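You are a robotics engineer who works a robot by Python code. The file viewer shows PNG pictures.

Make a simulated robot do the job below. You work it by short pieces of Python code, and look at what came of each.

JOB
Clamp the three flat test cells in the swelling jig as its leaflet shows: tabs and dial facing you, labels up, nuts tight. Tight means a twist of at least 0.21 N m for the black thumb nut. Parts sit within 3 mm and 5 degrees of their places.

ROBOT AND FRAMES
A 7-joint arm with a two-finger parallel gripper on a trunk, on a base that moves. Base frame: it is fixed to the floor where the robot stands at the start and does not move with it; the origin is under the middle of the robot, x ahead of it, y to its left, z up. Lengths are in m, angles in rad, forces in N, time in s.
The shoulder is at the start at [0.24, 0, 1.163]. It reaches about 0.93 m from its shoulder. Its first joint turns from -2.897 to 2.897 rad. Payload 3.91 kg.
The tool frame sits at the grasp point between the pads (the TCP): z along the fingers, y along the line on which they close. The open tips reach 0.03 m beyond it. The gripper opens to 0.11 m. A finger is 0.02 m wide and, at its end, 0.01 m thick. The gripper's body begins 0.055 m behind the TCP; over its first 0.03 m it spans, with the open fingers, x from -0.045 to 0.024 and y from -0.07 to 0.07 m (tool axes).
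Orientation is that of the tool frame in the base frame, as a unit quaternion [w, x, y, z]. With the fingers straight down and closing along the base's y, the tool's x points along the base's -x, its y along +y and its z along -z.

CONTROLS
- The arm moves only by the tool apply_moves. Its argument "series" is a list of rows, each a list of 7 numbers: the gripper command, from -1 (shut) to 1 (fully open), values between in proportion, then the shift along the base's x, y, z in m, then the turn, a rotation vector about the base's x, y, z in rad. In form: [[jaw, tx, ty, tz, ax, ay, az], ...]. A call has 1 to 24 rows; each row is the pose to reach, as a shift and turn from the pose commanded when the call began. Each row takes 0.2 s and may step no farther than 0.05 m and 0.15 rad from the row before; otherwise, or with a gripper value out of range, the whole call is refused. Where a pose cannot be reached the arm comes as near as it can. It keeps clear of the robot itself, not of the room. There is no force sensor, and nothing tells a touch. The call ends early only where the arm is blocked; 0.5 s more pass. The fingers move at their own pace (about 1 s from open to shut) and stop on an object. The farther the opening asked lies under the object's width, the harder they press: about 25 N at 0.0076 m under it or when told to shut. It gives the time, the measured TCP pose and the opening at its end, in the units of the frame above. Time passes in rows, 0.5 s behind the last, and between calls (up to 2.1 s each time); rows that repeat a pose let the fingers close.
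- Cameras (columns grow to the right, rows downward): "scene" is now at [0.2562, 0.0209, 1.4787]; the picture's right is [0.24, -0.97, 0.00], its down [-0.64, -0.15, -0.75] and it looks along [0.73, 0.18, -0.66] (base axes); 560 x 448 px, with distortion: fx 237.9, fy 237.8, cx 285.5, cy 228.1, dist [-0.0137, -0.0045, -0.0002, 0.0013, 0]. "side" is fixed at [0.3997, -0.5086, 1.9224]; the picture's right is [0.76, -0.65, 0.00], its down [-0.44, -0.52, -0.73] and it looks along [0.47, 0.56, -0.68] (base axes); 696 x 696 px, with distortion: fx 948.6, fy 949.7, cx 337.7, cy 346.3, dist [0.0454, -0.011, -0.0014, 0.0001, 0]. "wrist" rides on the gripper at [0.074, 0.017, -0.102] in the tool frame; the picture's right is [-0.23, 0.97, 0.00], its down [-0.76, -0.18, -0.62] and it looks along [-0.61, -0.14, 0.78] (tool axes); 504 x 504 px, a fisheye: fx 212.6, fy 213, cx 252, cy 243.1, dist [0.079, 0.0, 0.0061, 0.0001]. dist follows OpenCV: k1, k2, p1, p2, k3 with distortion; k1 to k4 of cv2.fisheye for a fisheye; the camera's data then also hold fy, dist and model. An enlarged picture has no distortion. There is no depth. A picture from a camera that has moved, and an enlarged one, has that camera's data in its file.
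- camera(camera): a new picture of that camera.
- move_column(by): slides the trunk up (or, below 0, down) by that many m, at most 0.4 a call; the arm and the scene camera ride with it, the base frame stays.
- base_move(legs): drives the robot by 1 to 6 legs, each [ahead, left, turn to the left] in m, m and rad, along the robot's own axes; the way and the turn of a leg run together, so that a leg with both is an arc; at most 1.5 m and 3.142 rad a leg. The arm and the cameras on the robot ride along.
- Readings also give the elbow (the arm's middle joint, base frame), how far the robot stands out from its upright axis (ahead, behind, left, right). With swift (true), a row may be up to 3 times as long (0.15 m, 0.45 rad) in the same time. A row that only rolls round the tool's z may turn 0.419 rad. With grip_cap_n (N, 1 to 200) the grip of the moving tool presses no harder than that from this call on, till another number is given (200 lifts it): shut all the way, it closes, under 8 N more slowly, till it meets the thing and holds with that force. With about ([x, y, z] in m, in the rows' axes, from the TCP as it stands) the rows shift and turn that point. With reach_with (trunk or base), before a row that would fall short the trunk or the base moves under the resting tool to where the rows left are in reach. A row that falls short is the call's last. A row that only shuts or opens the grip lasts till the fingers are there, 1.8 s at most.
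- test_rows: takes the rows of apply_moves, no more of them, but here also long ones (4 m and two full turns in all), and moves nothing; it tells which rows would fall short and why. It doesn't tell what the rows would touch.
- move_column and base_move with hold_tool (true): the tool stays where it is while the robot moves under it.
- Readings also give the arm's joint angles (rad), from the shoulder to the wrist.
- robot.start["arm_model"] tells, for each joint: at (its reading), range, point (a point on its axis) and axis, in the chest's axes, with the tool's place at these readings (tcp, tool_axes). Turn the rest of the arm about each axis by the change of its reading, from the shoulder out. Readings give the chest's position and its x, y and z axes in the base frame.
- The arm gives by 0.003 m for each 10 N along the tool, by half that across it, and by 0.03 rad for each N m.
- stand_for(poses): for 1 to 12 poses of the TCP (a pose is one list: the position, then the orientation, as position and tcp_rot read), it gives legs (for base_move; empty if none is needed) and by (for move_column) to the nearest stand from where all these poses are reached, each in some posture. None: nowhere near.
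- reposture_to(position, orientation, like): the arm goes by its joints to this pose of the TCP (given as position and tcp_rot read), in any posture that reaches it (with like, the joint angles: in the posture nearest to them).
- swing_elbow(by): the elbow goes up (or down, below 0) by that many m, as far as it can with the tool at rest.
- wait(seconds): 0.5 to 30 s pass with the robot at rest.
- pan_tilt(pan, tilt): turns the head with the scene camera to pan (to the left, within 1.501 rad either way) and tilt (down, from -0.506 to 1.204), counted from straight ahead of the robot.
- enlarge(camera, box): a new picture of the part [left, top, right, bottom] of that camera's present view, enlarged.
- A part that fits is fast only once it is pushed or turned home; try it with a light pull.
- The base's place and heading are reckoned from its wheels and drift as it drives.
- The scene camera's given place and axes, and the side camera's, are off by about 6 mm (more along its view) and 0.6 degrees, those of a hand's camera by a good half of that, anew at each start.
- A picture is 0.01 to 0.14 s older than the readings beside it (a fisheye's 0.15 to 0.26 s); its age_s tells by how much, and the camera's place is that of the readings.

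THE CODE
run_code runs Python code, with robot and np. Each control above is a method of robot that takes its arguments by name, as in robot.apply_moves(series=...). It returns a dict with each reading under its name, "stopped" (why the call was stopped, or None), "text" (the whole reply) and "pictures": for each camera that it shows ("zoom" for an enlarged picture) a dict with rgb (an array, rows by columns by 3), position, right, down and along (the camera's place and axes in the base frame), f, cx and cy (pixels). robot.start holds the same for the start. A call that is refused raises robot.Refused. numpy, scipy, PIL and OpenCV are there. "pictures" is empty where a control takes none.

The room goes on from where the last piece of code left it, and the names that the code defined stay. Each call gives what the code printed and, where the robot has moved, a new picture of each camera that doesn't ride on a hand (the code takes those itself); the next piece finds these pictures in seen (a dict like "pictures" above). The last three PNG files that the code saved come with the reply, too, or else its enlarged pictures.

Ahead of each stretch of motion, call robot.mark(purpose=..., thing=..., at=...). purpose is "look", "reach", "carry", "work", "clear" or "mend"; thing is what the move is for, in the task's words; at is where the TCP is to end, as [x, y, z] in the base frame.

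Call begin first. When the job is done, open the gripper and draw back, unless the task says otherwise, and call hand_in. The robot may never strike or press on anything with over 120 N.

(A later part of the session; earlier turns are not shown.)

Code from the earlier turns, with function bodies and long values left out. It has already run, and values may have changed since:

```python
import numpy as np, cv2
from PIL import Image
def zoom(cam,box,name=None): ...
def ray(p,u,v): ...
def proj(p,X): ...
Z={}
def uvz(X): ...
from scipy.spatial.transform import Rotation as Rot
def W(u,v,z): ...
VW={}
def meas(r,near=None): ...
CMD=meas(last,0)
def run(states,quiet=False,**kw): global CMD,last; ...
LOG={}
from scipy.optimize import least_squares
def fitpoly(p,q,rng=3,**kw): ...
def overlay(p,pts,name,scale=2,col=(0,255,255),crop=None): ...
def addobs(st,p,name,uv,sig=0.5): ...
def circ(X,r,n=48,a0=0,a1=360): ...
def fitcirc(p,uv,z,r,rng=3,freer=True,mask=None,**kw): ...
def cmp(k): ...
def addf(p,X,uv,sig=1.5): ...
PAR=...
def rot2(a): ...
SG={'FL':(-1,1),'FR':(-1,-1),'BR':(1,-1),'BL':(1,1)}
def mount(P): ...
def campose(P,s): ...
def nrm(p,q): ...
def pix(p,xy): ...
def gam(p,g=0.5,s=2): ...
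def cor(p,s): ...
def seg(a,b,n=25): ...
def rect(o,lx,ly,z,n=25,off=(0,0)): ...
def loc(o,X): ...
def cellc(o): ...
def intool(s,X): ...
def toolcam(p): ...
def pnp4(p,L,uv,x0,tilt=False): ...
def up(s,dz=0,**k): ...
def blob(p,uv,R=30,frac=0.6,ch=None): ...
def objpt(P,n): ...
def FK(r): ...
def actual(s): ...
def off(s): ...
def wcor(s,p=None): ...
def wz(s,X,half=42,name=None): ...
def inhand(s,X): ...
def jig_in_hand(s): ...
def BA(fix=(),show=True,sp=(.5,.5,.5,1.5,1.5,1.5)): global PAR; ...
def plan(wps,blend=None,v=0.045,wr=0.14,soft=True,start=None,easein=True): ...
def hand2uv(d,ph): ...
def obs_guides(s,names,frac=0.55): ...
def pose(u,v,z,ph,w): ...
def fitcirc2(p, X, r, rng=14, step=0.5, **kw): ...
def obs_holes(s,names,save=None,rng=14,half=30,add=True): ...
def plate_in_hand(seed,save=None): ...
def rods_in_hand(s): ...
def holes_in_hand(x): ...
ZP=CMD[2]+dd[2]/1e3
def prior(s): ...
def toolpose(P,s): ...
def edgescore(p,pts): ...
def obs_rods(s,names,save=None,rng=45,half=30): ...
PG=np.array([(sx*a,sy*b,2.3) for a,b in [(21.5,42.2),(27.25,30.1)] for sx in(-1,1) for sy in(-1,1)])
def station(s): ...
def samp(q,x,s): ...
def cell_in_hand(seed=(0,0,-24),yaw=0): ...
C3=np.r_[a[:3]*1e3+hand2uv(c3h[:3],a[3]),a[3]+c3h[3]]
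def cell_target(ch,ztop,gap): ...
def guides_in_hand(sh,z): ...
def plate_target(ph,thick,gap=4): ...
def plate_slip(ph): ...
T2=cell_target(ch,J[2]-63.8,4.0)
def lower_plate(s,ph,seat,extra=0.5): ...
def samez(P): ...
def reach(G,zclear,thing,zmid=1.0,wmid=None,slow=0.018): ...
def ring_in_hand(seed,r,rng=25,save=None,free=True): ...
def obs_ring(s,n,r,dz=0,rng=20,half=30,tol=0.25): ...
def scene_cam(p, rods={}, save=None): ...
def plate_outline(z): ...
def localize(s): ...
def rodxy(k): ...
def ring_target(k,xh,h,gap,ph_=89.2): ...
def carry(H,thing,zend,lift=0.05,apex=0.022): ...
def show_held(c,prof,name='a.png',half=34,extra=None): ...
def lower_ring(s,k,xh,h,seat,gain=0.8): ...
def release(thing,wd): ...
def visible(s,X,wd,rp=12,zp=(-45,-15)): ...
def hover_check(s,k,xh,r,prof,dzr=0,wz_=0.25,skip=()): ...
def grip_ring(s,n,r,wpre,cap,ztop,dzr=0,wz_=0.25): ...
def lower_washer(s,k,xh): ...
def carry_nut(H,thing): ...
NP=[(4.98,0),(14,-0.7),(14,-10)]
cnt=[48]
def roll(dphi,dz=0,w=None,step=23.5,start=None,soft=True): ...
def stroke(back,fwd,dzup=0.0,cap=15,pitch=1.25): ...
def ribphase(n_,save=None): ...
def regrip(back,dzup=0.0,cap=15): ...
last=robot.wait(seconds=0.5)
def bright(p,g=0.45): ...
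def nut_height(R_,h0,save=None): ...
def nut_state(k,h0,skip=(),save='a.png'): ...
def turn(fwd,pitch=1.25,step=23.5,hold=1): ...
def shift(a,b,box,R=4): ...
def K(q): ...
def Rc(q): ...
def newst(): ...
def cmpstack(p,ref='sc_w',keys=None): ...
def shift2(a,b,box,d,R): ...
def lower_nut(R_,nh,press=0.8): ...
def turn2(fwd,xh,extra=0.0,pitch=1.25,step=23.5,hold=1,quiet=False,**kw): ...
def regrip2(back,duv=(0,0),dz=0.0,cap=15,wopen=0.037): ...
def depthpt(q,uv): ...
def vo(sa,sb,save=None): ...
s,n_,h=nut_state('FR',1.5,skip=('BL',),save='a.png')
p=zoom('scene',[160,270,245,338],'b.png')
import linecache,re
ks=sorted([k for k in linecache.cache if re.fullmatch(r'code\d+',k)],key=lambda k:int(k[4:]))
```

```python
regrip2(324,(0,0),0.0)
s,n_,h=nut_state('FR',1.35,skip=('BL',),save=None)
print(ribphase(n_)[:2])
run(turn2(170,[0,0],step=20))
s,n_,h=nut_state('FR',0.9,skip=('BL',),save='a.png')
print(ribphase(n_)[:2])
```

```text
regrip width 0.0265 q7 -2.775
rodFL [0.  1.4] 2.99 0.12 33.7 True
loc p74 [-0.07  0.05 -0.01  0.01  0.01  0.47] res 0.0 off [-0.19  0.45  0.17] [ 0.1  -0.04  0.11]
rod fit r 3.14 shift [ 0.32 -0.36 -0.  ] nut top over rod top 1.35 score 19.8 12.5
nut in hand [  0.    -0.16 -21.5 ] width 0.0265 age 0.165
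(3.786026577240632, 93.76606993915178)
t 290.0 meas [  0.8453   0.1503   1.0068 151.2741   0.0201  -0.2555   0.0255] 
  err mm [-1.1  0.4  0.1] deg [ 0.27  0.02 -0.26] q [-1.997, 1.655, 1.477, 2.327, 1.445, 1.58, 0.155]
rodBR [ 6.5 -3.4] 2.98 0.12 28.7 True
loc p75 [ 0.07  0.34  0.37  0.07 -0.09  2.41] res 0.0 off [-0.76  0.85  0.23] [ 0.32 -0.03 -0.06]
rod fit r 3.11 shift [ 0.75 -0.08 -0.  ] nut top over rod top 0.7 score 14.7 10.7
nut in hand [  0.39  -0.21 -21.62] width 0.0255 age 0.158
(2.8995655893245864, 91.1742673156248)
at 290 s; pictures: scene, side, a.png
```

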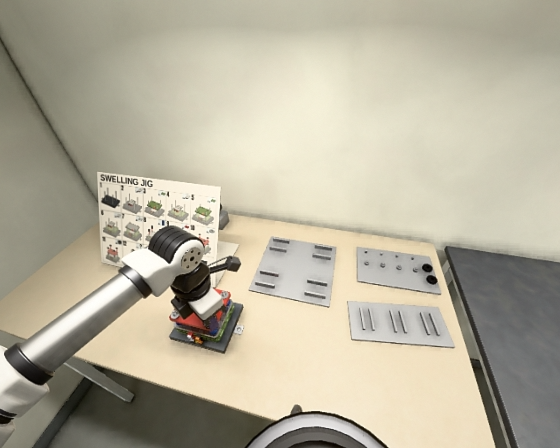

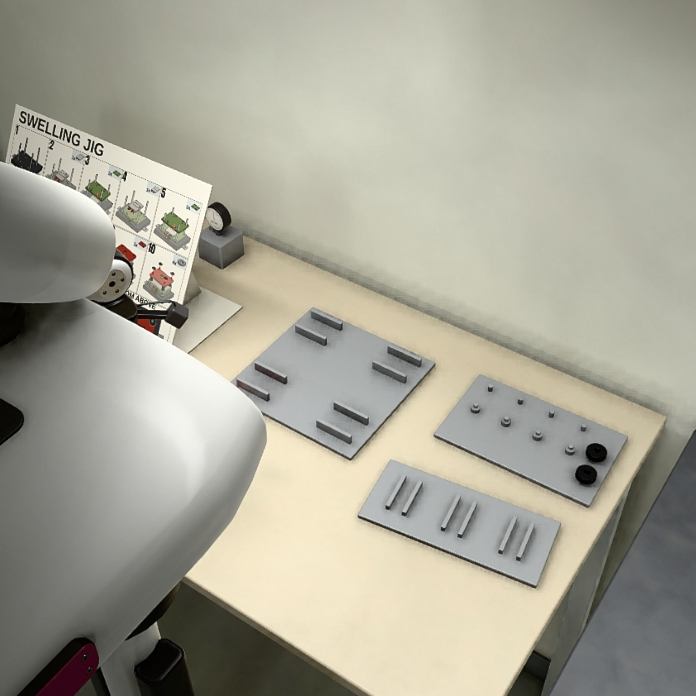

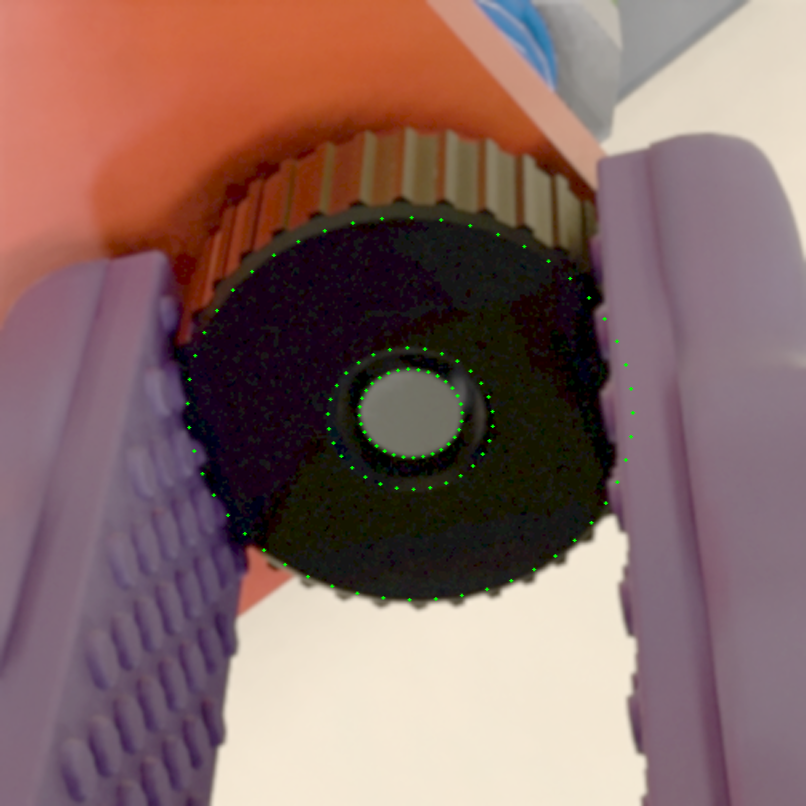

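```python
run(turn2(154,[0,0],step=20))
s,n_,h=nut_state('FR',0.3,skip=('BL',),save='a.png')
print(ribphase(n_)[:2]);vo('p69',s)
p=zoom('scene',[160,270,245,338],'b.png');cmpstack(p,keys=['rodFL','cornFL','wFL','cornBR','greyFR','greyBR','greenFL'])
```

```text
t 292.8 meas [ 0.8461  0.1511  1.0065 -3.112  -0.0184 -0.1131  0.0259] 
  err mm [-0.3  1.2  0.4] deg [-0.11 -0.02 -0.11] q [-1.983, 1.543, 1.428, 2.327, 1.494, 1.693, 2.838]
rodFL [2.1 0.8] 3.01 0.13 17.6 True
loc p76 [ 0.01 -0.11 -0.17 -0.06 -0.01  0.18] res 0.0 off [-0.76  0.39 -0.79] [-0.23  0.06 -0.07]
rod fit r 3.13 shift [-0.11 -0.53  0.  ] nut top over rod top 0.75 score 16.6 11.0
nut in hand [  0.25  -0.14 -20.02] width 0.0259 age 0.184
(3.20790106913885, 49.913381624906194)
p69 p76 n 111 res 0.15 shift [ 1.64 -0.15 -2.28] tilt [-0.1   0.49] yaw lag -0.341 +- 0.009
clamp [-0.4 -1.7]
rodFL [-0.4 -0.3]; cornFL [-1.8  3.2]; cornBR [-1.5  2.7]; wFL [-1.   3.4]; greyFR [-0.8  3.5]; greyBR [-1.7  0. ]; greenFL [-1.1  2.6];
at 293 s; pictures: scene, side, a.png, b.png
```

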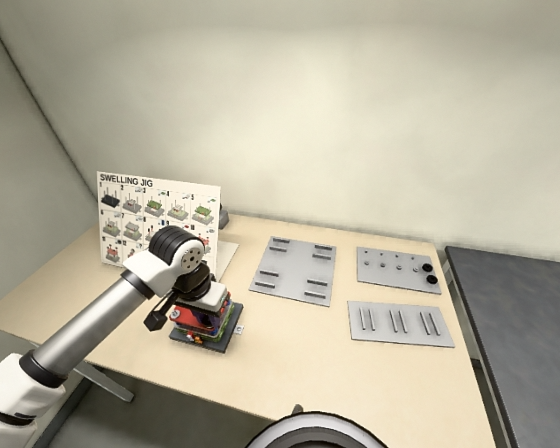

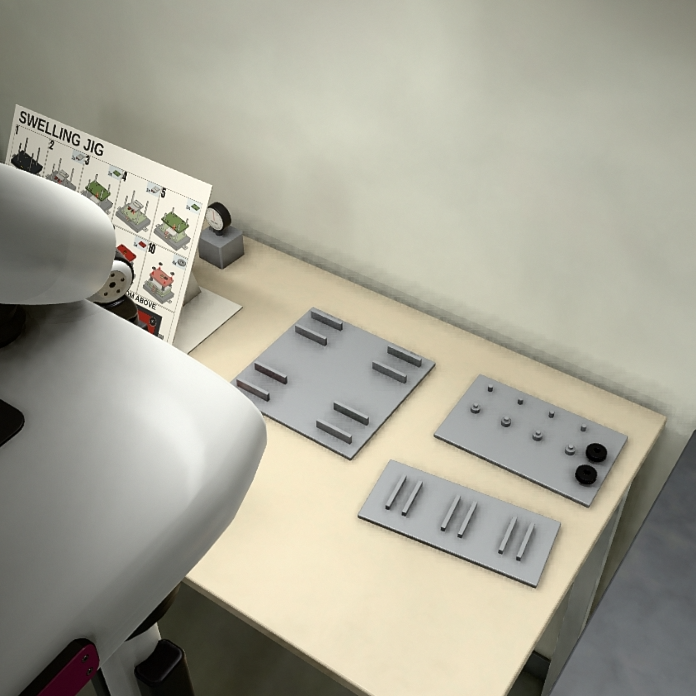

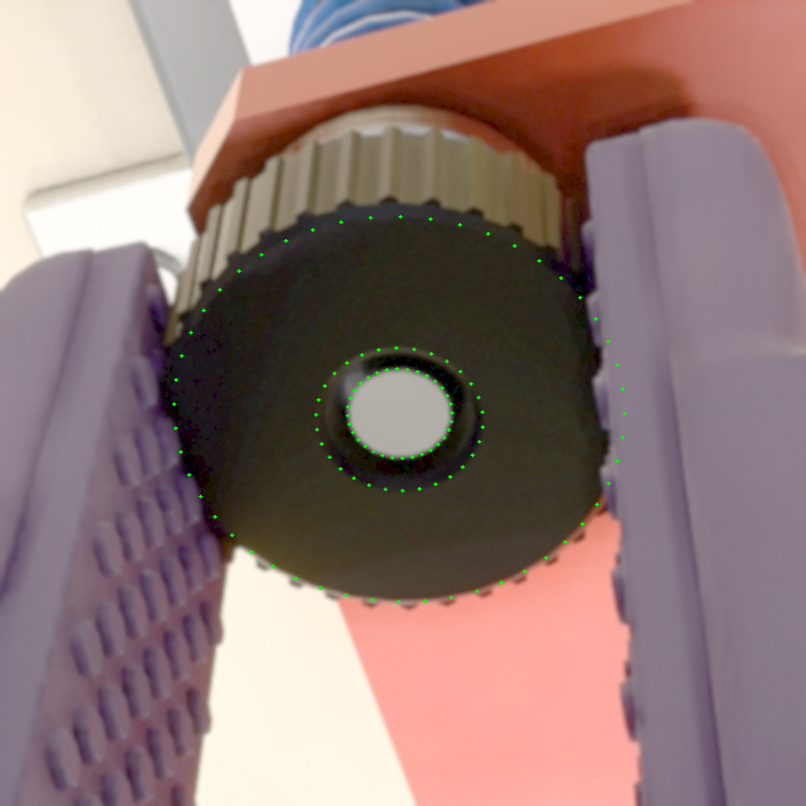

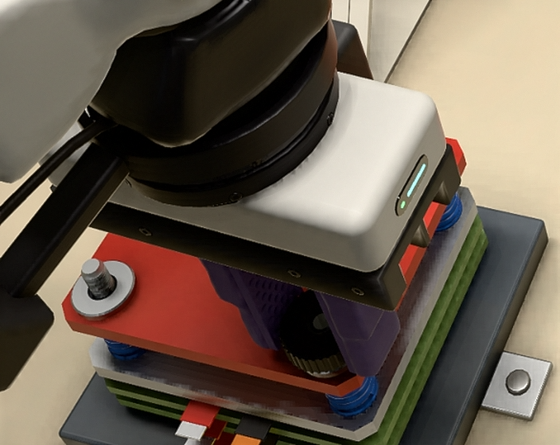

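```python
regrip2(85.7,(0,0),0.3,cap=25)
s,n_,h=nut_state('FR',0.7,skip=('BL',),save=None)
print(ribphase(n_)[:2])
run(turn2(80,[0,0],step=16,pitch=0))
s,n_,h=nut_state('FR',0.7,skip=('BL',),save='a.png')
print(ribphase(n_)[:2])
```

```text
regrip width 0.0254 q7 1.339
rodBR [-5.3  7.7] 2.98 0.09 12.9 True
loc p77 [-0.33 -0.2  -0.87 -0.07  0.22 -0.82] res 0.1 off [-0.35  0.64 -1.17] [0.04 0.25 0.1 ]
rod fit r 3.08 shift [-0.   -0.02  0.  ] nut top over rod top 0.65 score 16.0 10.2
nut in hand [  0.05  -0.04 -20.04] width 0.0254 age 0.176
(-2.7312909217100874, 64.75441732570145)
t 297.3 meas [ 0.8453  0.1488  1.0061  2.7896 -0.1014  0.1265  0.0262] 
  err mm [-1.1 -1.2 -0.3] deg [ 0.09 -0.1   0.13] q [-1.981, 1.553, 1.429, 2.323, 1.484, 1.688, 2.735]
rodFL [-4.   3.3] 2.98 0.14 13.6 True
loc p78 [-0.27  0.2   0.08  0.05  0.04  1.89] res 0.0 off [-0.57  0.73 -0.92] [ 0.11 -0.1   0.13]
rod fit r 3.12 shift [-0.23 -0.16 -0.  ] nut top over rod top 0.75 score 16.3 10.3
nut in hand [  0.03  -0.09 -20.18] width 0.0262 age 0.171
(-3.009515485705629, 56.045664395028)
at 297 s; pictures: scene, side, a.png
```

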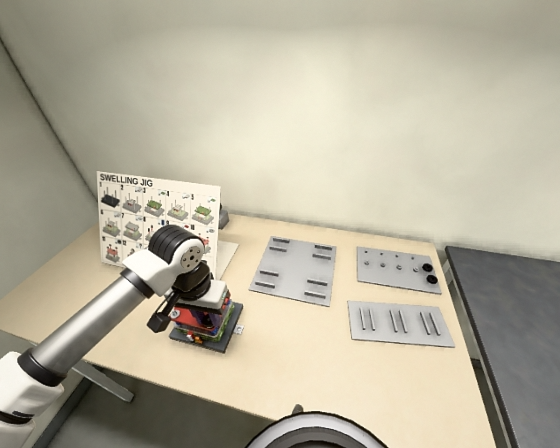

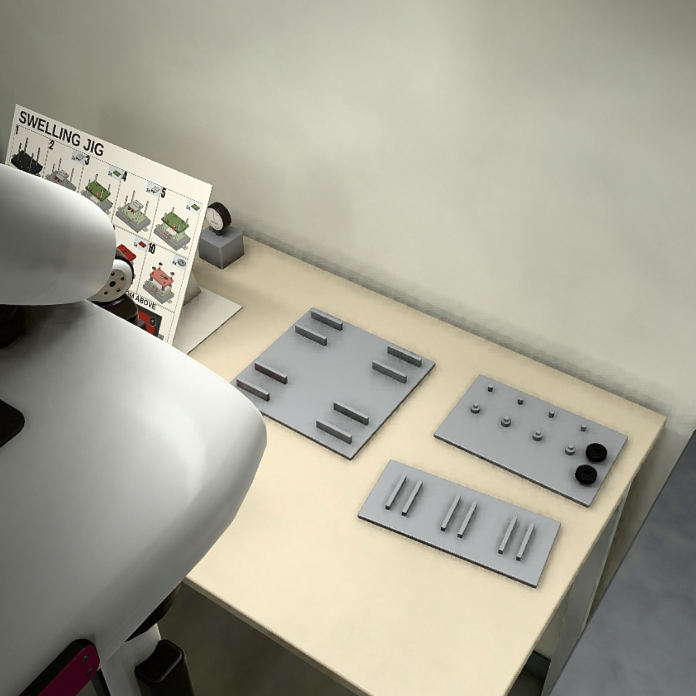

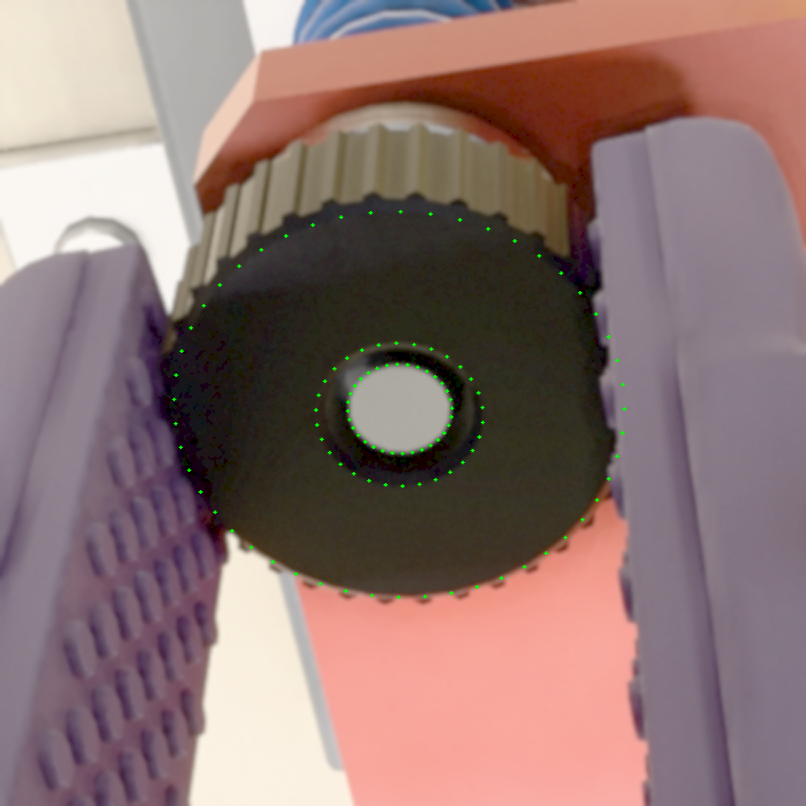

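```python
release('second thumb nut',0.042)
G=np.array([0.9238,0.2388,1.0074,120.3,0,0,0.042])
robot.mark(purpose='reach',thing='first thumb nut',at=W(*G[:3]).tolist())
st=plan([up(CMD,z=1.035,ph=CMD[3]+20),up(G,z=1.035,ph=G[3]-22),G],[0.012,0.012],wr=0.148,v=0.03);print(len(st))
for a in st: print(np.round(a[:4],3))
run(st)
s,n_,h=nut_state('BL',0.7,skip=('FR',),save='a.png')
print(ribphase(n_)[:2])
```

```text
17
[0.846 0.15  1.013 7.079]
[ 0.846  0.15   1.024 15.041]
[ 0.849  0.153  1.032 23.003]
[ 0.855  0.16   1.035 30.965]
[ 0.863  0.169  1.035 38.927]
[ 0.871  0.178  1.035 46.89 ]
[ 0.879  0.188  1.035 54.852]
[ 0.887  0.197  1.035 62.814]
[ 0.896  0.206  1.035 70.776]
[ 0.904  0.216  1.035 78.738]
[ 0.912  0.225  1.035 86.7  ]
[ 0.919  0.234  1.034 94.662]
[  0.923   0.238   1.029 102.624]
[  0.924   0.239   1.02  110.586]
[  0.924   0.239   1.012 116.956]
[  0.924   0.239   1.008 120.141]
[  0.924   0.239   1.007 120.3  ]
t 301.9 meas [  0.9226   0.2392   1.0079 120.6566  -0.2518   0.0481   0.0425] 
  err mm [-1.2  0.4  0.5] deg [ 0.36 -0.25  0.05] q [-1.808, 1.658, 1.522, 1.932, 1.47, 1.585, 0.897]
rodFL [2.4 6.6] 2.98 0.11 10.0 True
rodBR [ 0.9 -2.6] 3.02 0.19 43.2 True
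loc p79 [-0.16 -0.04 -1.1   0.06 -0.19 -0.04] res 0.1 off [-1.19  0.61 -1.52] [ 0.26 -0.11 -0.03]
rod fit r 3.1 shift [-0.01 -0.02  0.  ] nut top over rod top 0.55 score 15.1 10.5
nut in hand [ -0.17  -0.79 -20.74] width 0.0425 age 0.158
(-2.9969142126835266, 79.22745859024413)
at 302 s; pictures: scene, side, a.png
```

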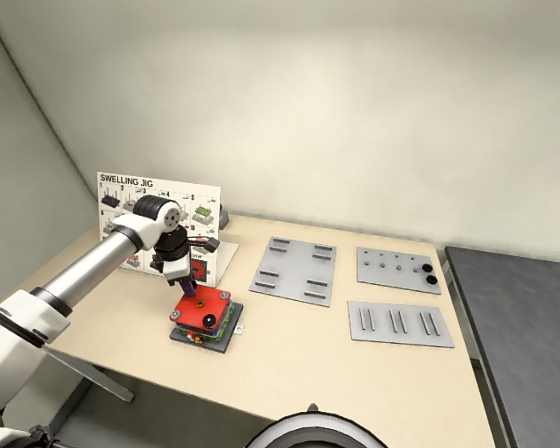

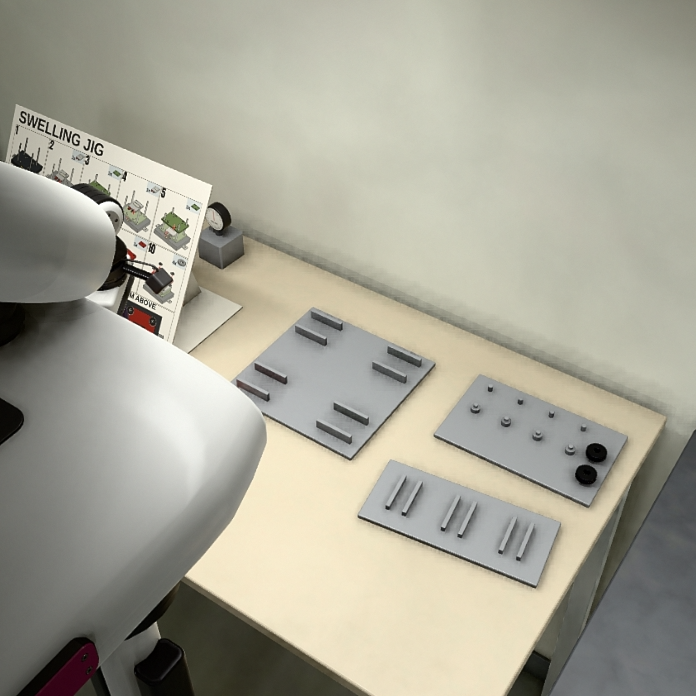

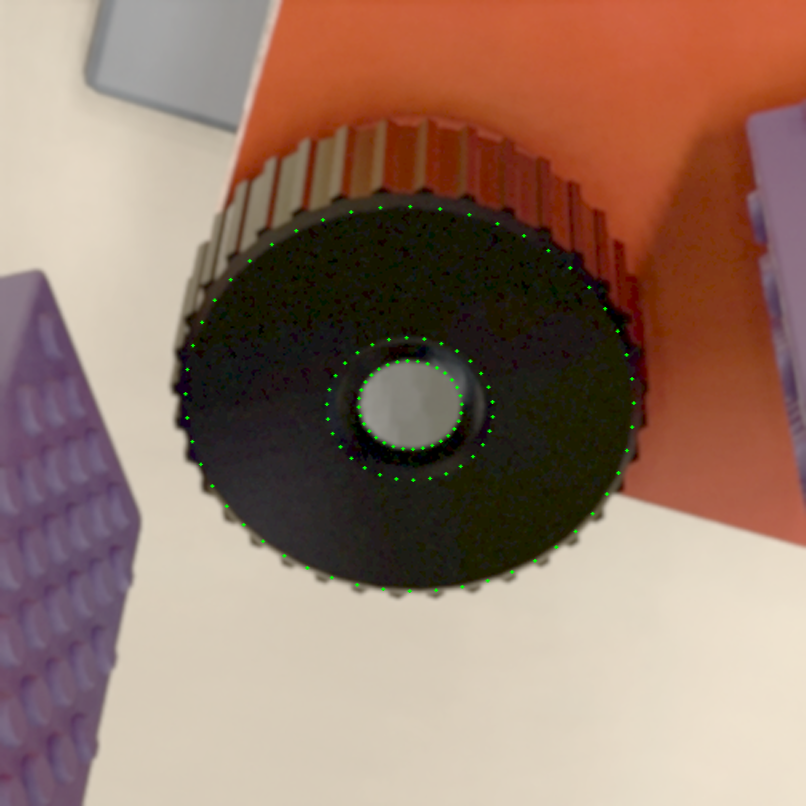

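```python
robot.mark(purpose='work',thing='first thumb nut',at=W(*CMD[:3]).tolist())
t=CMD.copy();t[:2]+=hand2uv(n_,CMD[3])[:2]/1e3*0.5
run([up(t,w=0.038),up(t,w=0)],grip_cap_n=25)
run(turn2(94,[0,0],step=18,pitch=0))
s,n_,h=nut_state('BL',0.7,skip=('FR',),save='a.png')
print(ribphase(n_)[:2],'unmoved nut would read',(-3.0+120.66-meas(last,CMD[3])[3]+5)%10-5)
```

```text
t 303.1 meas [  0.9238   0.2391   1.0071 120.0393  -0.3216  -0.0413   0.0251] 
  err mm [-0.4  0.2 -0.3] deg [-0.26 -0.32 -0.04] q [-1.806, 1.658, 1.522, 1.929, 1.47, 1.587, 0.906]
t 305.0 meas [ 0.9239  0.239   1.0068 26.6915 -0.0113  0.1141  0.0251] 
  err mm [-0.3  0.1 -0.6] deg [ 0.39 -0.01  0.11] q [-1.801, 1.611, 1.491, 1.929, 1.503, 1.635, 2.529]
rodFL [ 1.  -2.3] 3.01 0.21 39.1 True
rodBR [-9.8 -3.5] 2.98 0.11 14.7 True
loc p80 [ 0.01  0.48 -0.73  0.23  0.03  5.28] res 0.1 off [-0.7   0.78 -1.71] [ 0.78 -0.07  0.21]
rod fit r 3.12 shift [ 0.05 -0.04  0.  ] nut top over rod top 0.2 score 18.7 11.8
nut in hand [ -0.01  -0.08 -20.91] width 0.0251 age 0.182
(-2.2891720258700317, 48.94369929782349) unmoved nut would read 0.9685183745746144
at 305 s; pictures: scene, side, a.png
```

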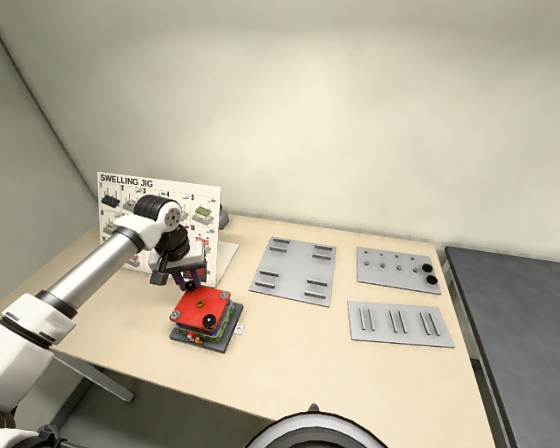

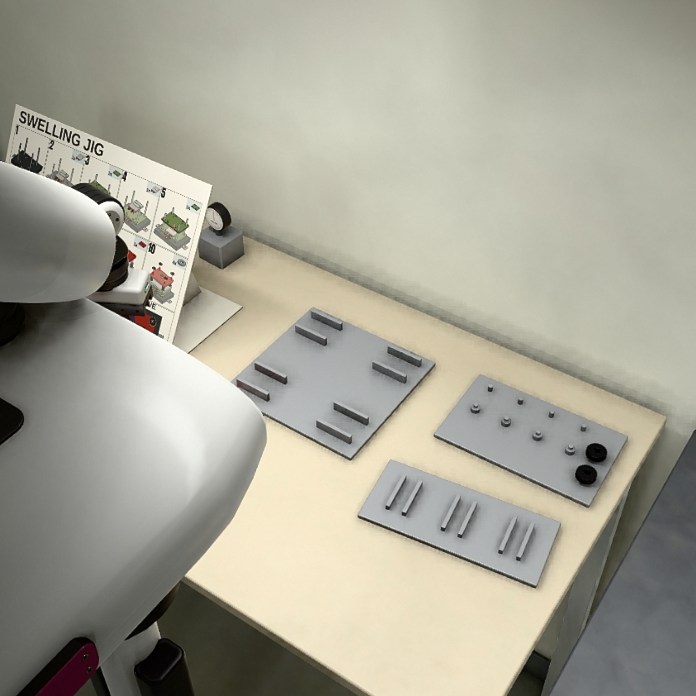

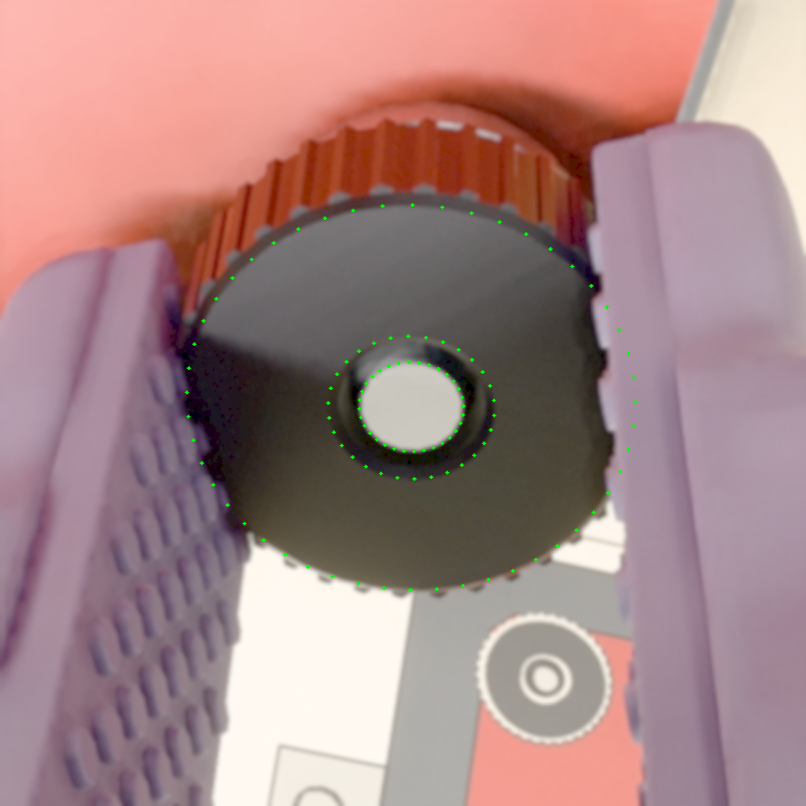

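```python
regrip2(225,(0,0),0.0,cap=25)
s,n_,h=nut_state('BL',0.2,skip=('FR',),save=None)
ph0=ribphase(n_)[0];f0=meas(last,CMD[3])[3];print(ph0,f0)
run(turn2(124,[0,0],step=18,pitch=0.6))
s,n_,h=nut_state('BL',0.0,skip=('FR',),save='a.png')
print(ribphase(n_)[:2],'unmoved nut would read',(ph0+f0-meas(last,CMD[3])[3]+5)%10-5)
```

```text
regrip width 0.0251 q7 -1.377
rodFL [-0.6  5.3] 2.97 0.09 13.7 True
loc p81 [ 0.08  0.2  -0.49  0.05 -0.11 -1.3 ] res 0.1 off [-0.64  0.59 -1.17] [ 0.08 -0.09  0.12]
rod fit r 3.13 shift [0.16 0.09 0.  ] nut top over rod top 0.35 score 20.2 13.5
nut in hand [  0.07  -0.07 -21.29] width 0.0251 age 0.171
3.012361598207608 251.43797844007867
t 311.1 meas [  0.9241   0.2388   1.0071 127.9839  -0.159   -0.0317   0.0257] 
  err mm [-0.1 -0.1 -0.1] deg [ 0.68 -0.16 -0.03] q [-1.805, 1.651, 1.518, 1.929, 1.473, 1.592, 0.768]
rodFL [1.  5.8] 2.97 0.08 9.9 True
rodBR [6.5 0.2] 3.0 0.19 42.5 True
loc p82 [-0.01  0.12 -0.68  0.1  -0.06  4.06] res 0.1 off [-0.6   0.45 -1.28] [ 0.87 -0.23  0.02]
rod fit r 3.1 shift [ 0.02 -0.02  0.  ] nut top over rod top 0.05 score 14.4 10.2
nut in hand [  0.41  -0.06 -21.28] width 0.0257 age 0.165
(3.4998144237305717, 79.61919283184159) unmoved nut would read -3.5335236578387423
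at 311 s; pictures: scene, side, a.png
```

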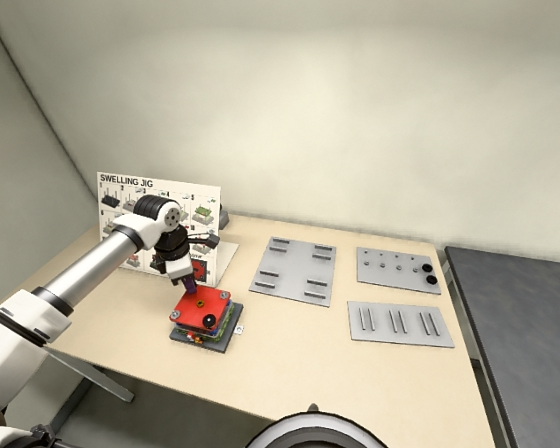

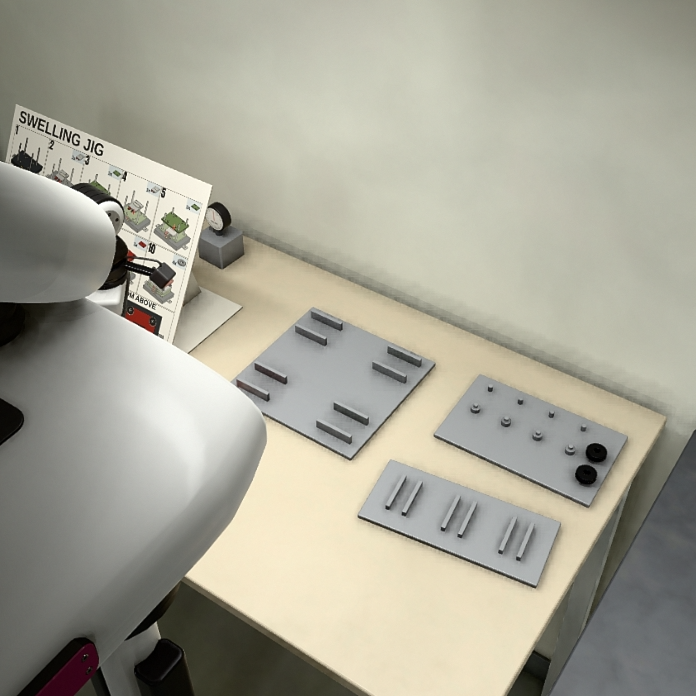

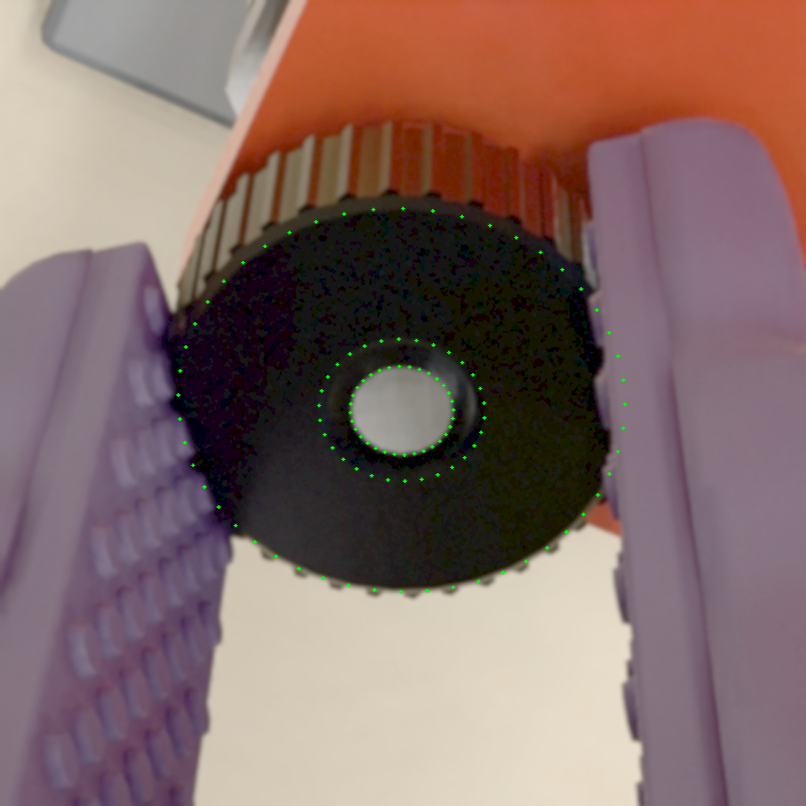

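```python
release('first thumb nut',0.040)
x,y,z=PAR['n3'][:3];print(PAR['n3'])
G=pose(x,y,z+21,208,0.044)
reach(G,1.045,'third thumb nut')
s=newst()
im=obs_ring(s,'n3',5.0,0,tol=0.3);im2=obs_ring(s,'n4',5.0,0,tol=0.3);Image.fromarray(np.hstack([im,im2])).save('a.png')
localize(s);print(inhand(s,objpt(PAR,'n3')))
p=zoom('scene',[160,270,245,338],'b.png');Z['sc_n2']=p;cmpstack(p)
```

```text
[1146.5854 -407.4017  901.3527]
rows 21
t 316.3 meas [  1.147   -0.4081   0.9235 208.0326  -0.2278  -0.0252   0.0428] 
  err mm [ 0.4 -0.1  0. ] deg [ 0.03 -0.23 -0.03] q [-0.117, 1.663, 1.813, 1.272, 1.407, 1.367, -1.628]
n3 [0.02 1.13 0.  ] 4.93 0.12 True
n4 [-0.23  1.02  0.  ] 4.95 0.15 True
loc p83 [ 0.6  -0.87  0.58 -0.15 -0.01  0.25] res 0.5 off [0.24 0.79 0.14] [-0.05 -0.12  0.04]
[  0.2609   0.0248 -22.2377]
clamp [-0.1  0. ]
rodFR [-0.2  0.4]; rodFL [0.2 0.4]; rodBR [-0.6  2.8]; boss [-1.2  3.5]; cornFR [-1.8  5.6]; cornFL [-0.8  4. ]; cornBR [-1.3  3.2]; wFR [-6.1  3. ]; wFL [-0.2  4.3]; wBR [-0.7  3.3]; greyFR [-0.8  3.2]; greyBR [-1.7  0.1]; greenR [0.1 0.8]; greenFL [-0.5  3.3]; tab [-0.3  3. ]; greyFL [-0.7  3.2];
at 316 s; pictures: scene, side, a.png, b.png
```

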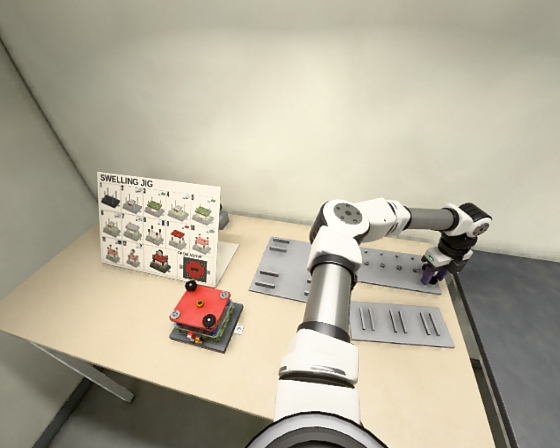

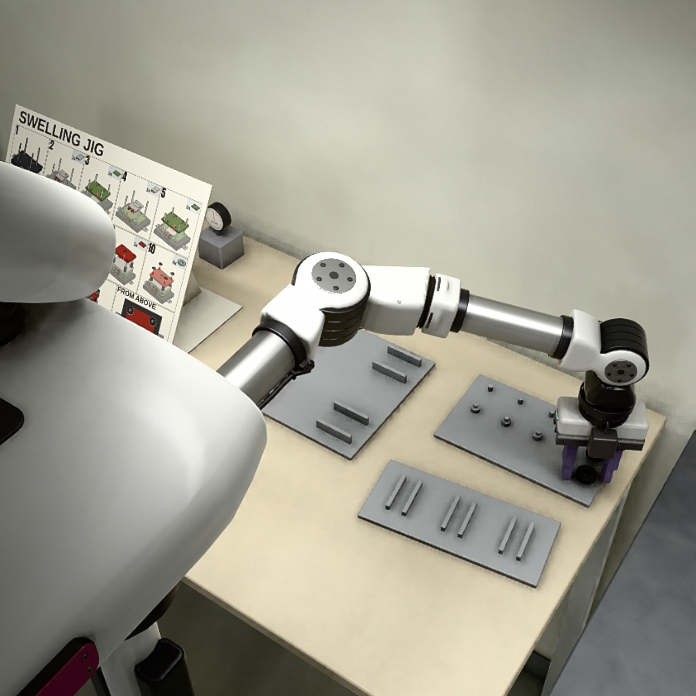

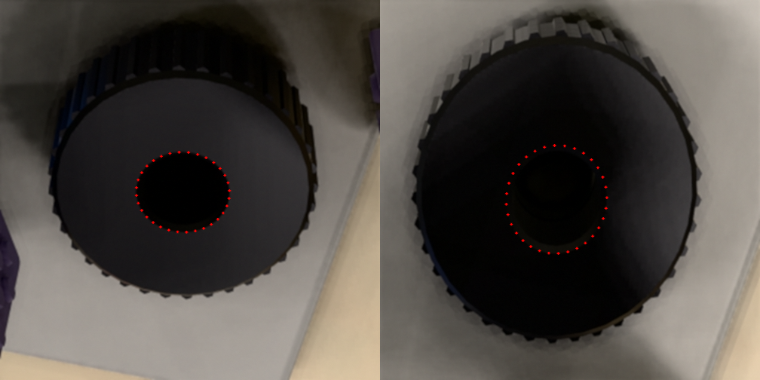

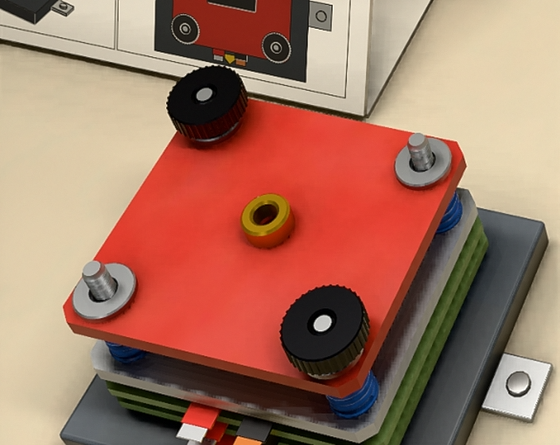

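```python
nh=grip_ring(s,'n3',4.98,0.038,15,-20.6,wz_=0.2);print(nh,last['gripper_width'])
assert 0.024<last['gripper_width']<0.029
H=ring_target('FL',nh,15,4,335);print(H)
carry_nut(H,'third thumb nut')
cnt[0]+=1;s='p%d'%cnt[0]
print({k:visible(s0,objpt(PAR,'rod'+k),26) for k in SG for s0 in [newst()]} if False else '')
nh=hover_check(s,'FL',nh,4.98,NP,wz_=0.1,skip=())
```

```text
t 317.4 meas [  1.1463  -0.4068   0.9216 208.0326  -0.2278  -0.0252   0.0256] 
  err mm [-0.1  1.3 -0.5] deg [ 0.03 -0.23 -0.03] q [-0.117, 1.662, 1.813, 1.272, 1.408, 1.365, -1.63]
ring: at seed z [  1.16  -0.26 -20.93] r 4.99 by size [  0.95  -0.2  -20.59] fit 0.09
[  1.1166  -0.249  -20.8598] 0.0256
[  0.8469   0.2406   1.0252 335.       0.       0.       0.    ]
rows 21
t 321.8 meas [  0.8467   0.2413   1.0245 335.0822   0.0395   0.1075   0.0256] 
  err mm [-0.2  0.7 -0.7] deg [0.08 0.04 0.11] q [-2.035, 1.908, 1.6, 2.087, 1.29, 1.384, -2.74]

p84 fk [-0.6  1.  -0.1] [2.1 1.4 0.7] | tcp [-0.2  0.7 -0.7] [0.7 1.9 1.4] | cam [-0.9 -0.  -0.9] [1.9 1.2 1.1] |
rodFR [12.3 -7.1] 3.02 0.14 39.8 True
loc p84 [-0.39 -0.93  1.23 -0.54  0.02 -0.35] res 0.3 off [-1.25  0.23  0.64] [0.02 0.09 0.09]
ring: at seed z [  1.19  -0.23 -20.86] r 5.04 by size [  0.38   0.01 -19.52] fit 0.05
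rod in hand [  1.7363   0.5994 -41.3009] part [  1.1091  -0.2037 -20.7258]
at 322 s; pictures: scene, side, c.png, a.png
```

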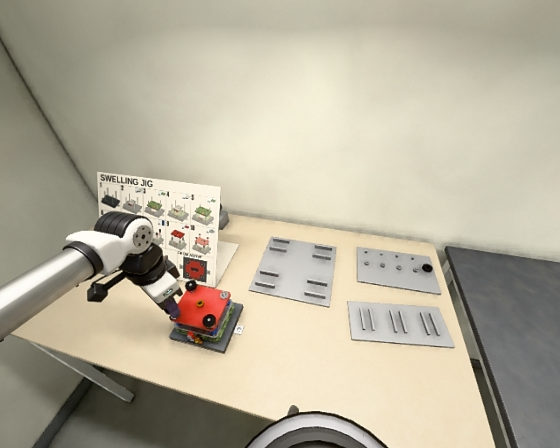

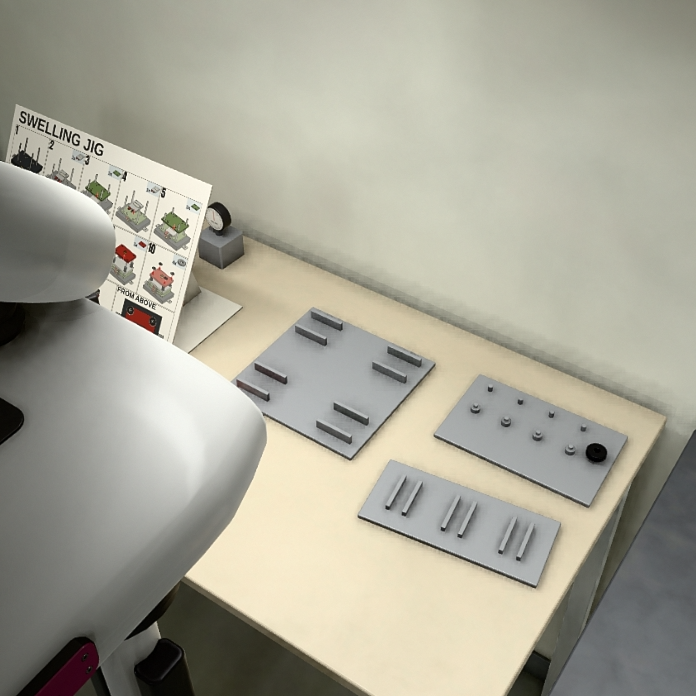

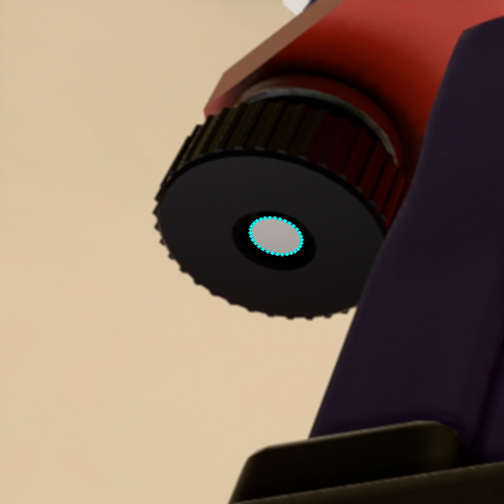

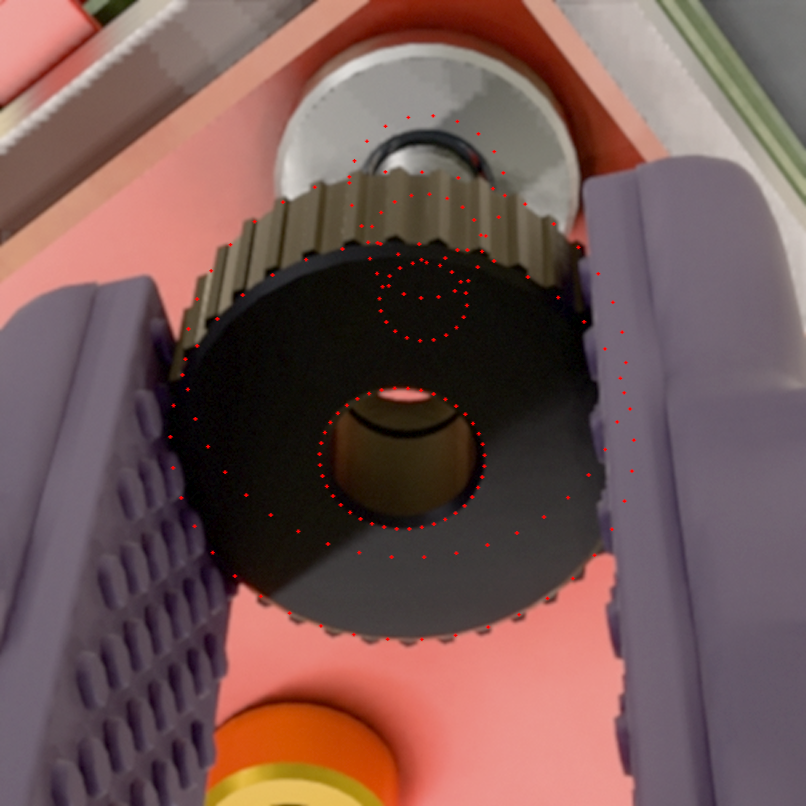

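```python
R_=inhand(s,objpt(PAR,'rodFL'));R_[2]+=0.5
lower_nut(R_,nh)
s,n_,h=nut_state('FL',5.7,save='a.png')
print(inhand(s,objpt(PAR,'rodFL')),ribphase(n_)[:2])
```

```text
t 322.9 meas [  0.8462   0.2404   1.0111 334.9585   0.       0.       0.0256] 
  err mm [-1.4 -0.6  1. ] deg [-0.04  0.    0.  ] q [-2.025, 1.892, 1.632, 2.091, 1.316, 1.363, -2.749]
rodFR [0.9 6.1] 3.06 0.14 37.8 True
loc p85 [-0.27  0.05 -0.54  0.14  0.08 -2.23] res 0.1 off [-0.54  0.2   0.27] [-0.06 -0.07  0.06]
rod fit r 3.03 shift [0.08 0.21 0.  ] nut top over rod top 5.65 score 18.8 11.3
nut in hand [  0.57  -0.04 -20.1 ] width 0.0256 age 0.165
[  0.4951  -0.2476 -25.7505] (2.2658039284562475, 53.51428831910543)
at 323 s; pictures: scene, side, a.png
```

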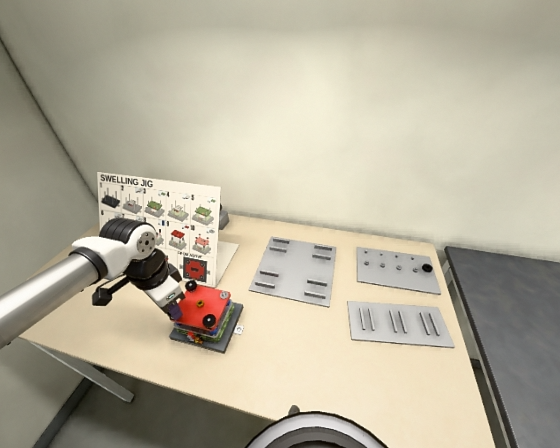

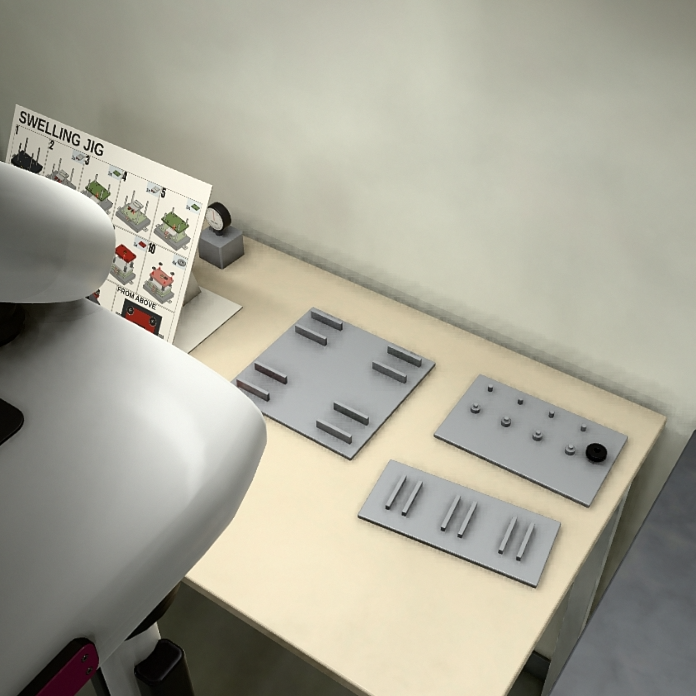

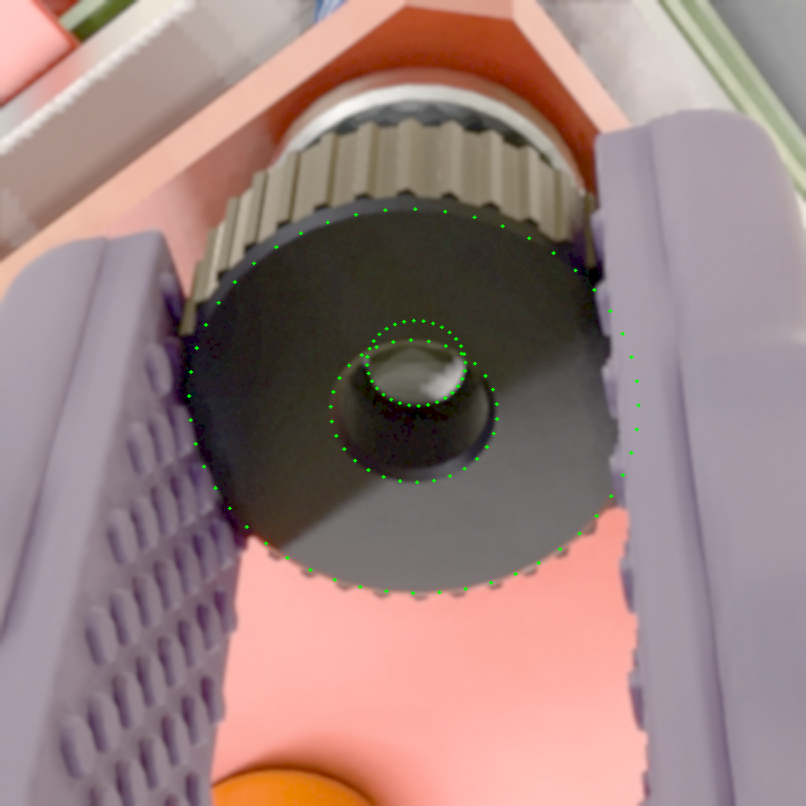

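```python
robot.mark(purpose='work',thing='third thumb nut',at=W(*CMD[:3]).tolist())
run(turn2(324,[0.9,0],extra=0.0))
s,n_,h=nut_state('FL',4.6,save='a.png')
print(ribphase(n_)[:2])
```

```text
t 326.4 meas [ 0.8478  0.2394  1.0111 10.7267 -0.2384 -0.2197  0.0256] 
  err mm [ 0.3 -1.1  2.2] deg [-0.27 -0.24 -0.22] q [-2.019, 1.592, 1.459, 2.093, 1.494, 1.655, 2.864]
rodFR [-7.7 -2.3] 3.05 0.18 36.5 True
loc p86 [ 0.18  0.48 -0.36  0.16 -0.01  2.64] res 0.1 off [0.14 0.59 0.66] [-0.22 -0.14 -0.11]
rod fit r 2.97 shift [ 0.87 -0.07  0.  ] nut top over rod top 4.95 score 16.7 9.9
nut in hand [  0.5   -0.25 -20.07] width 0.0256 age 0.189
(3.3455465589346214, 49.90086669374087)
at 326 s; pictures: scene, side, a.png
```

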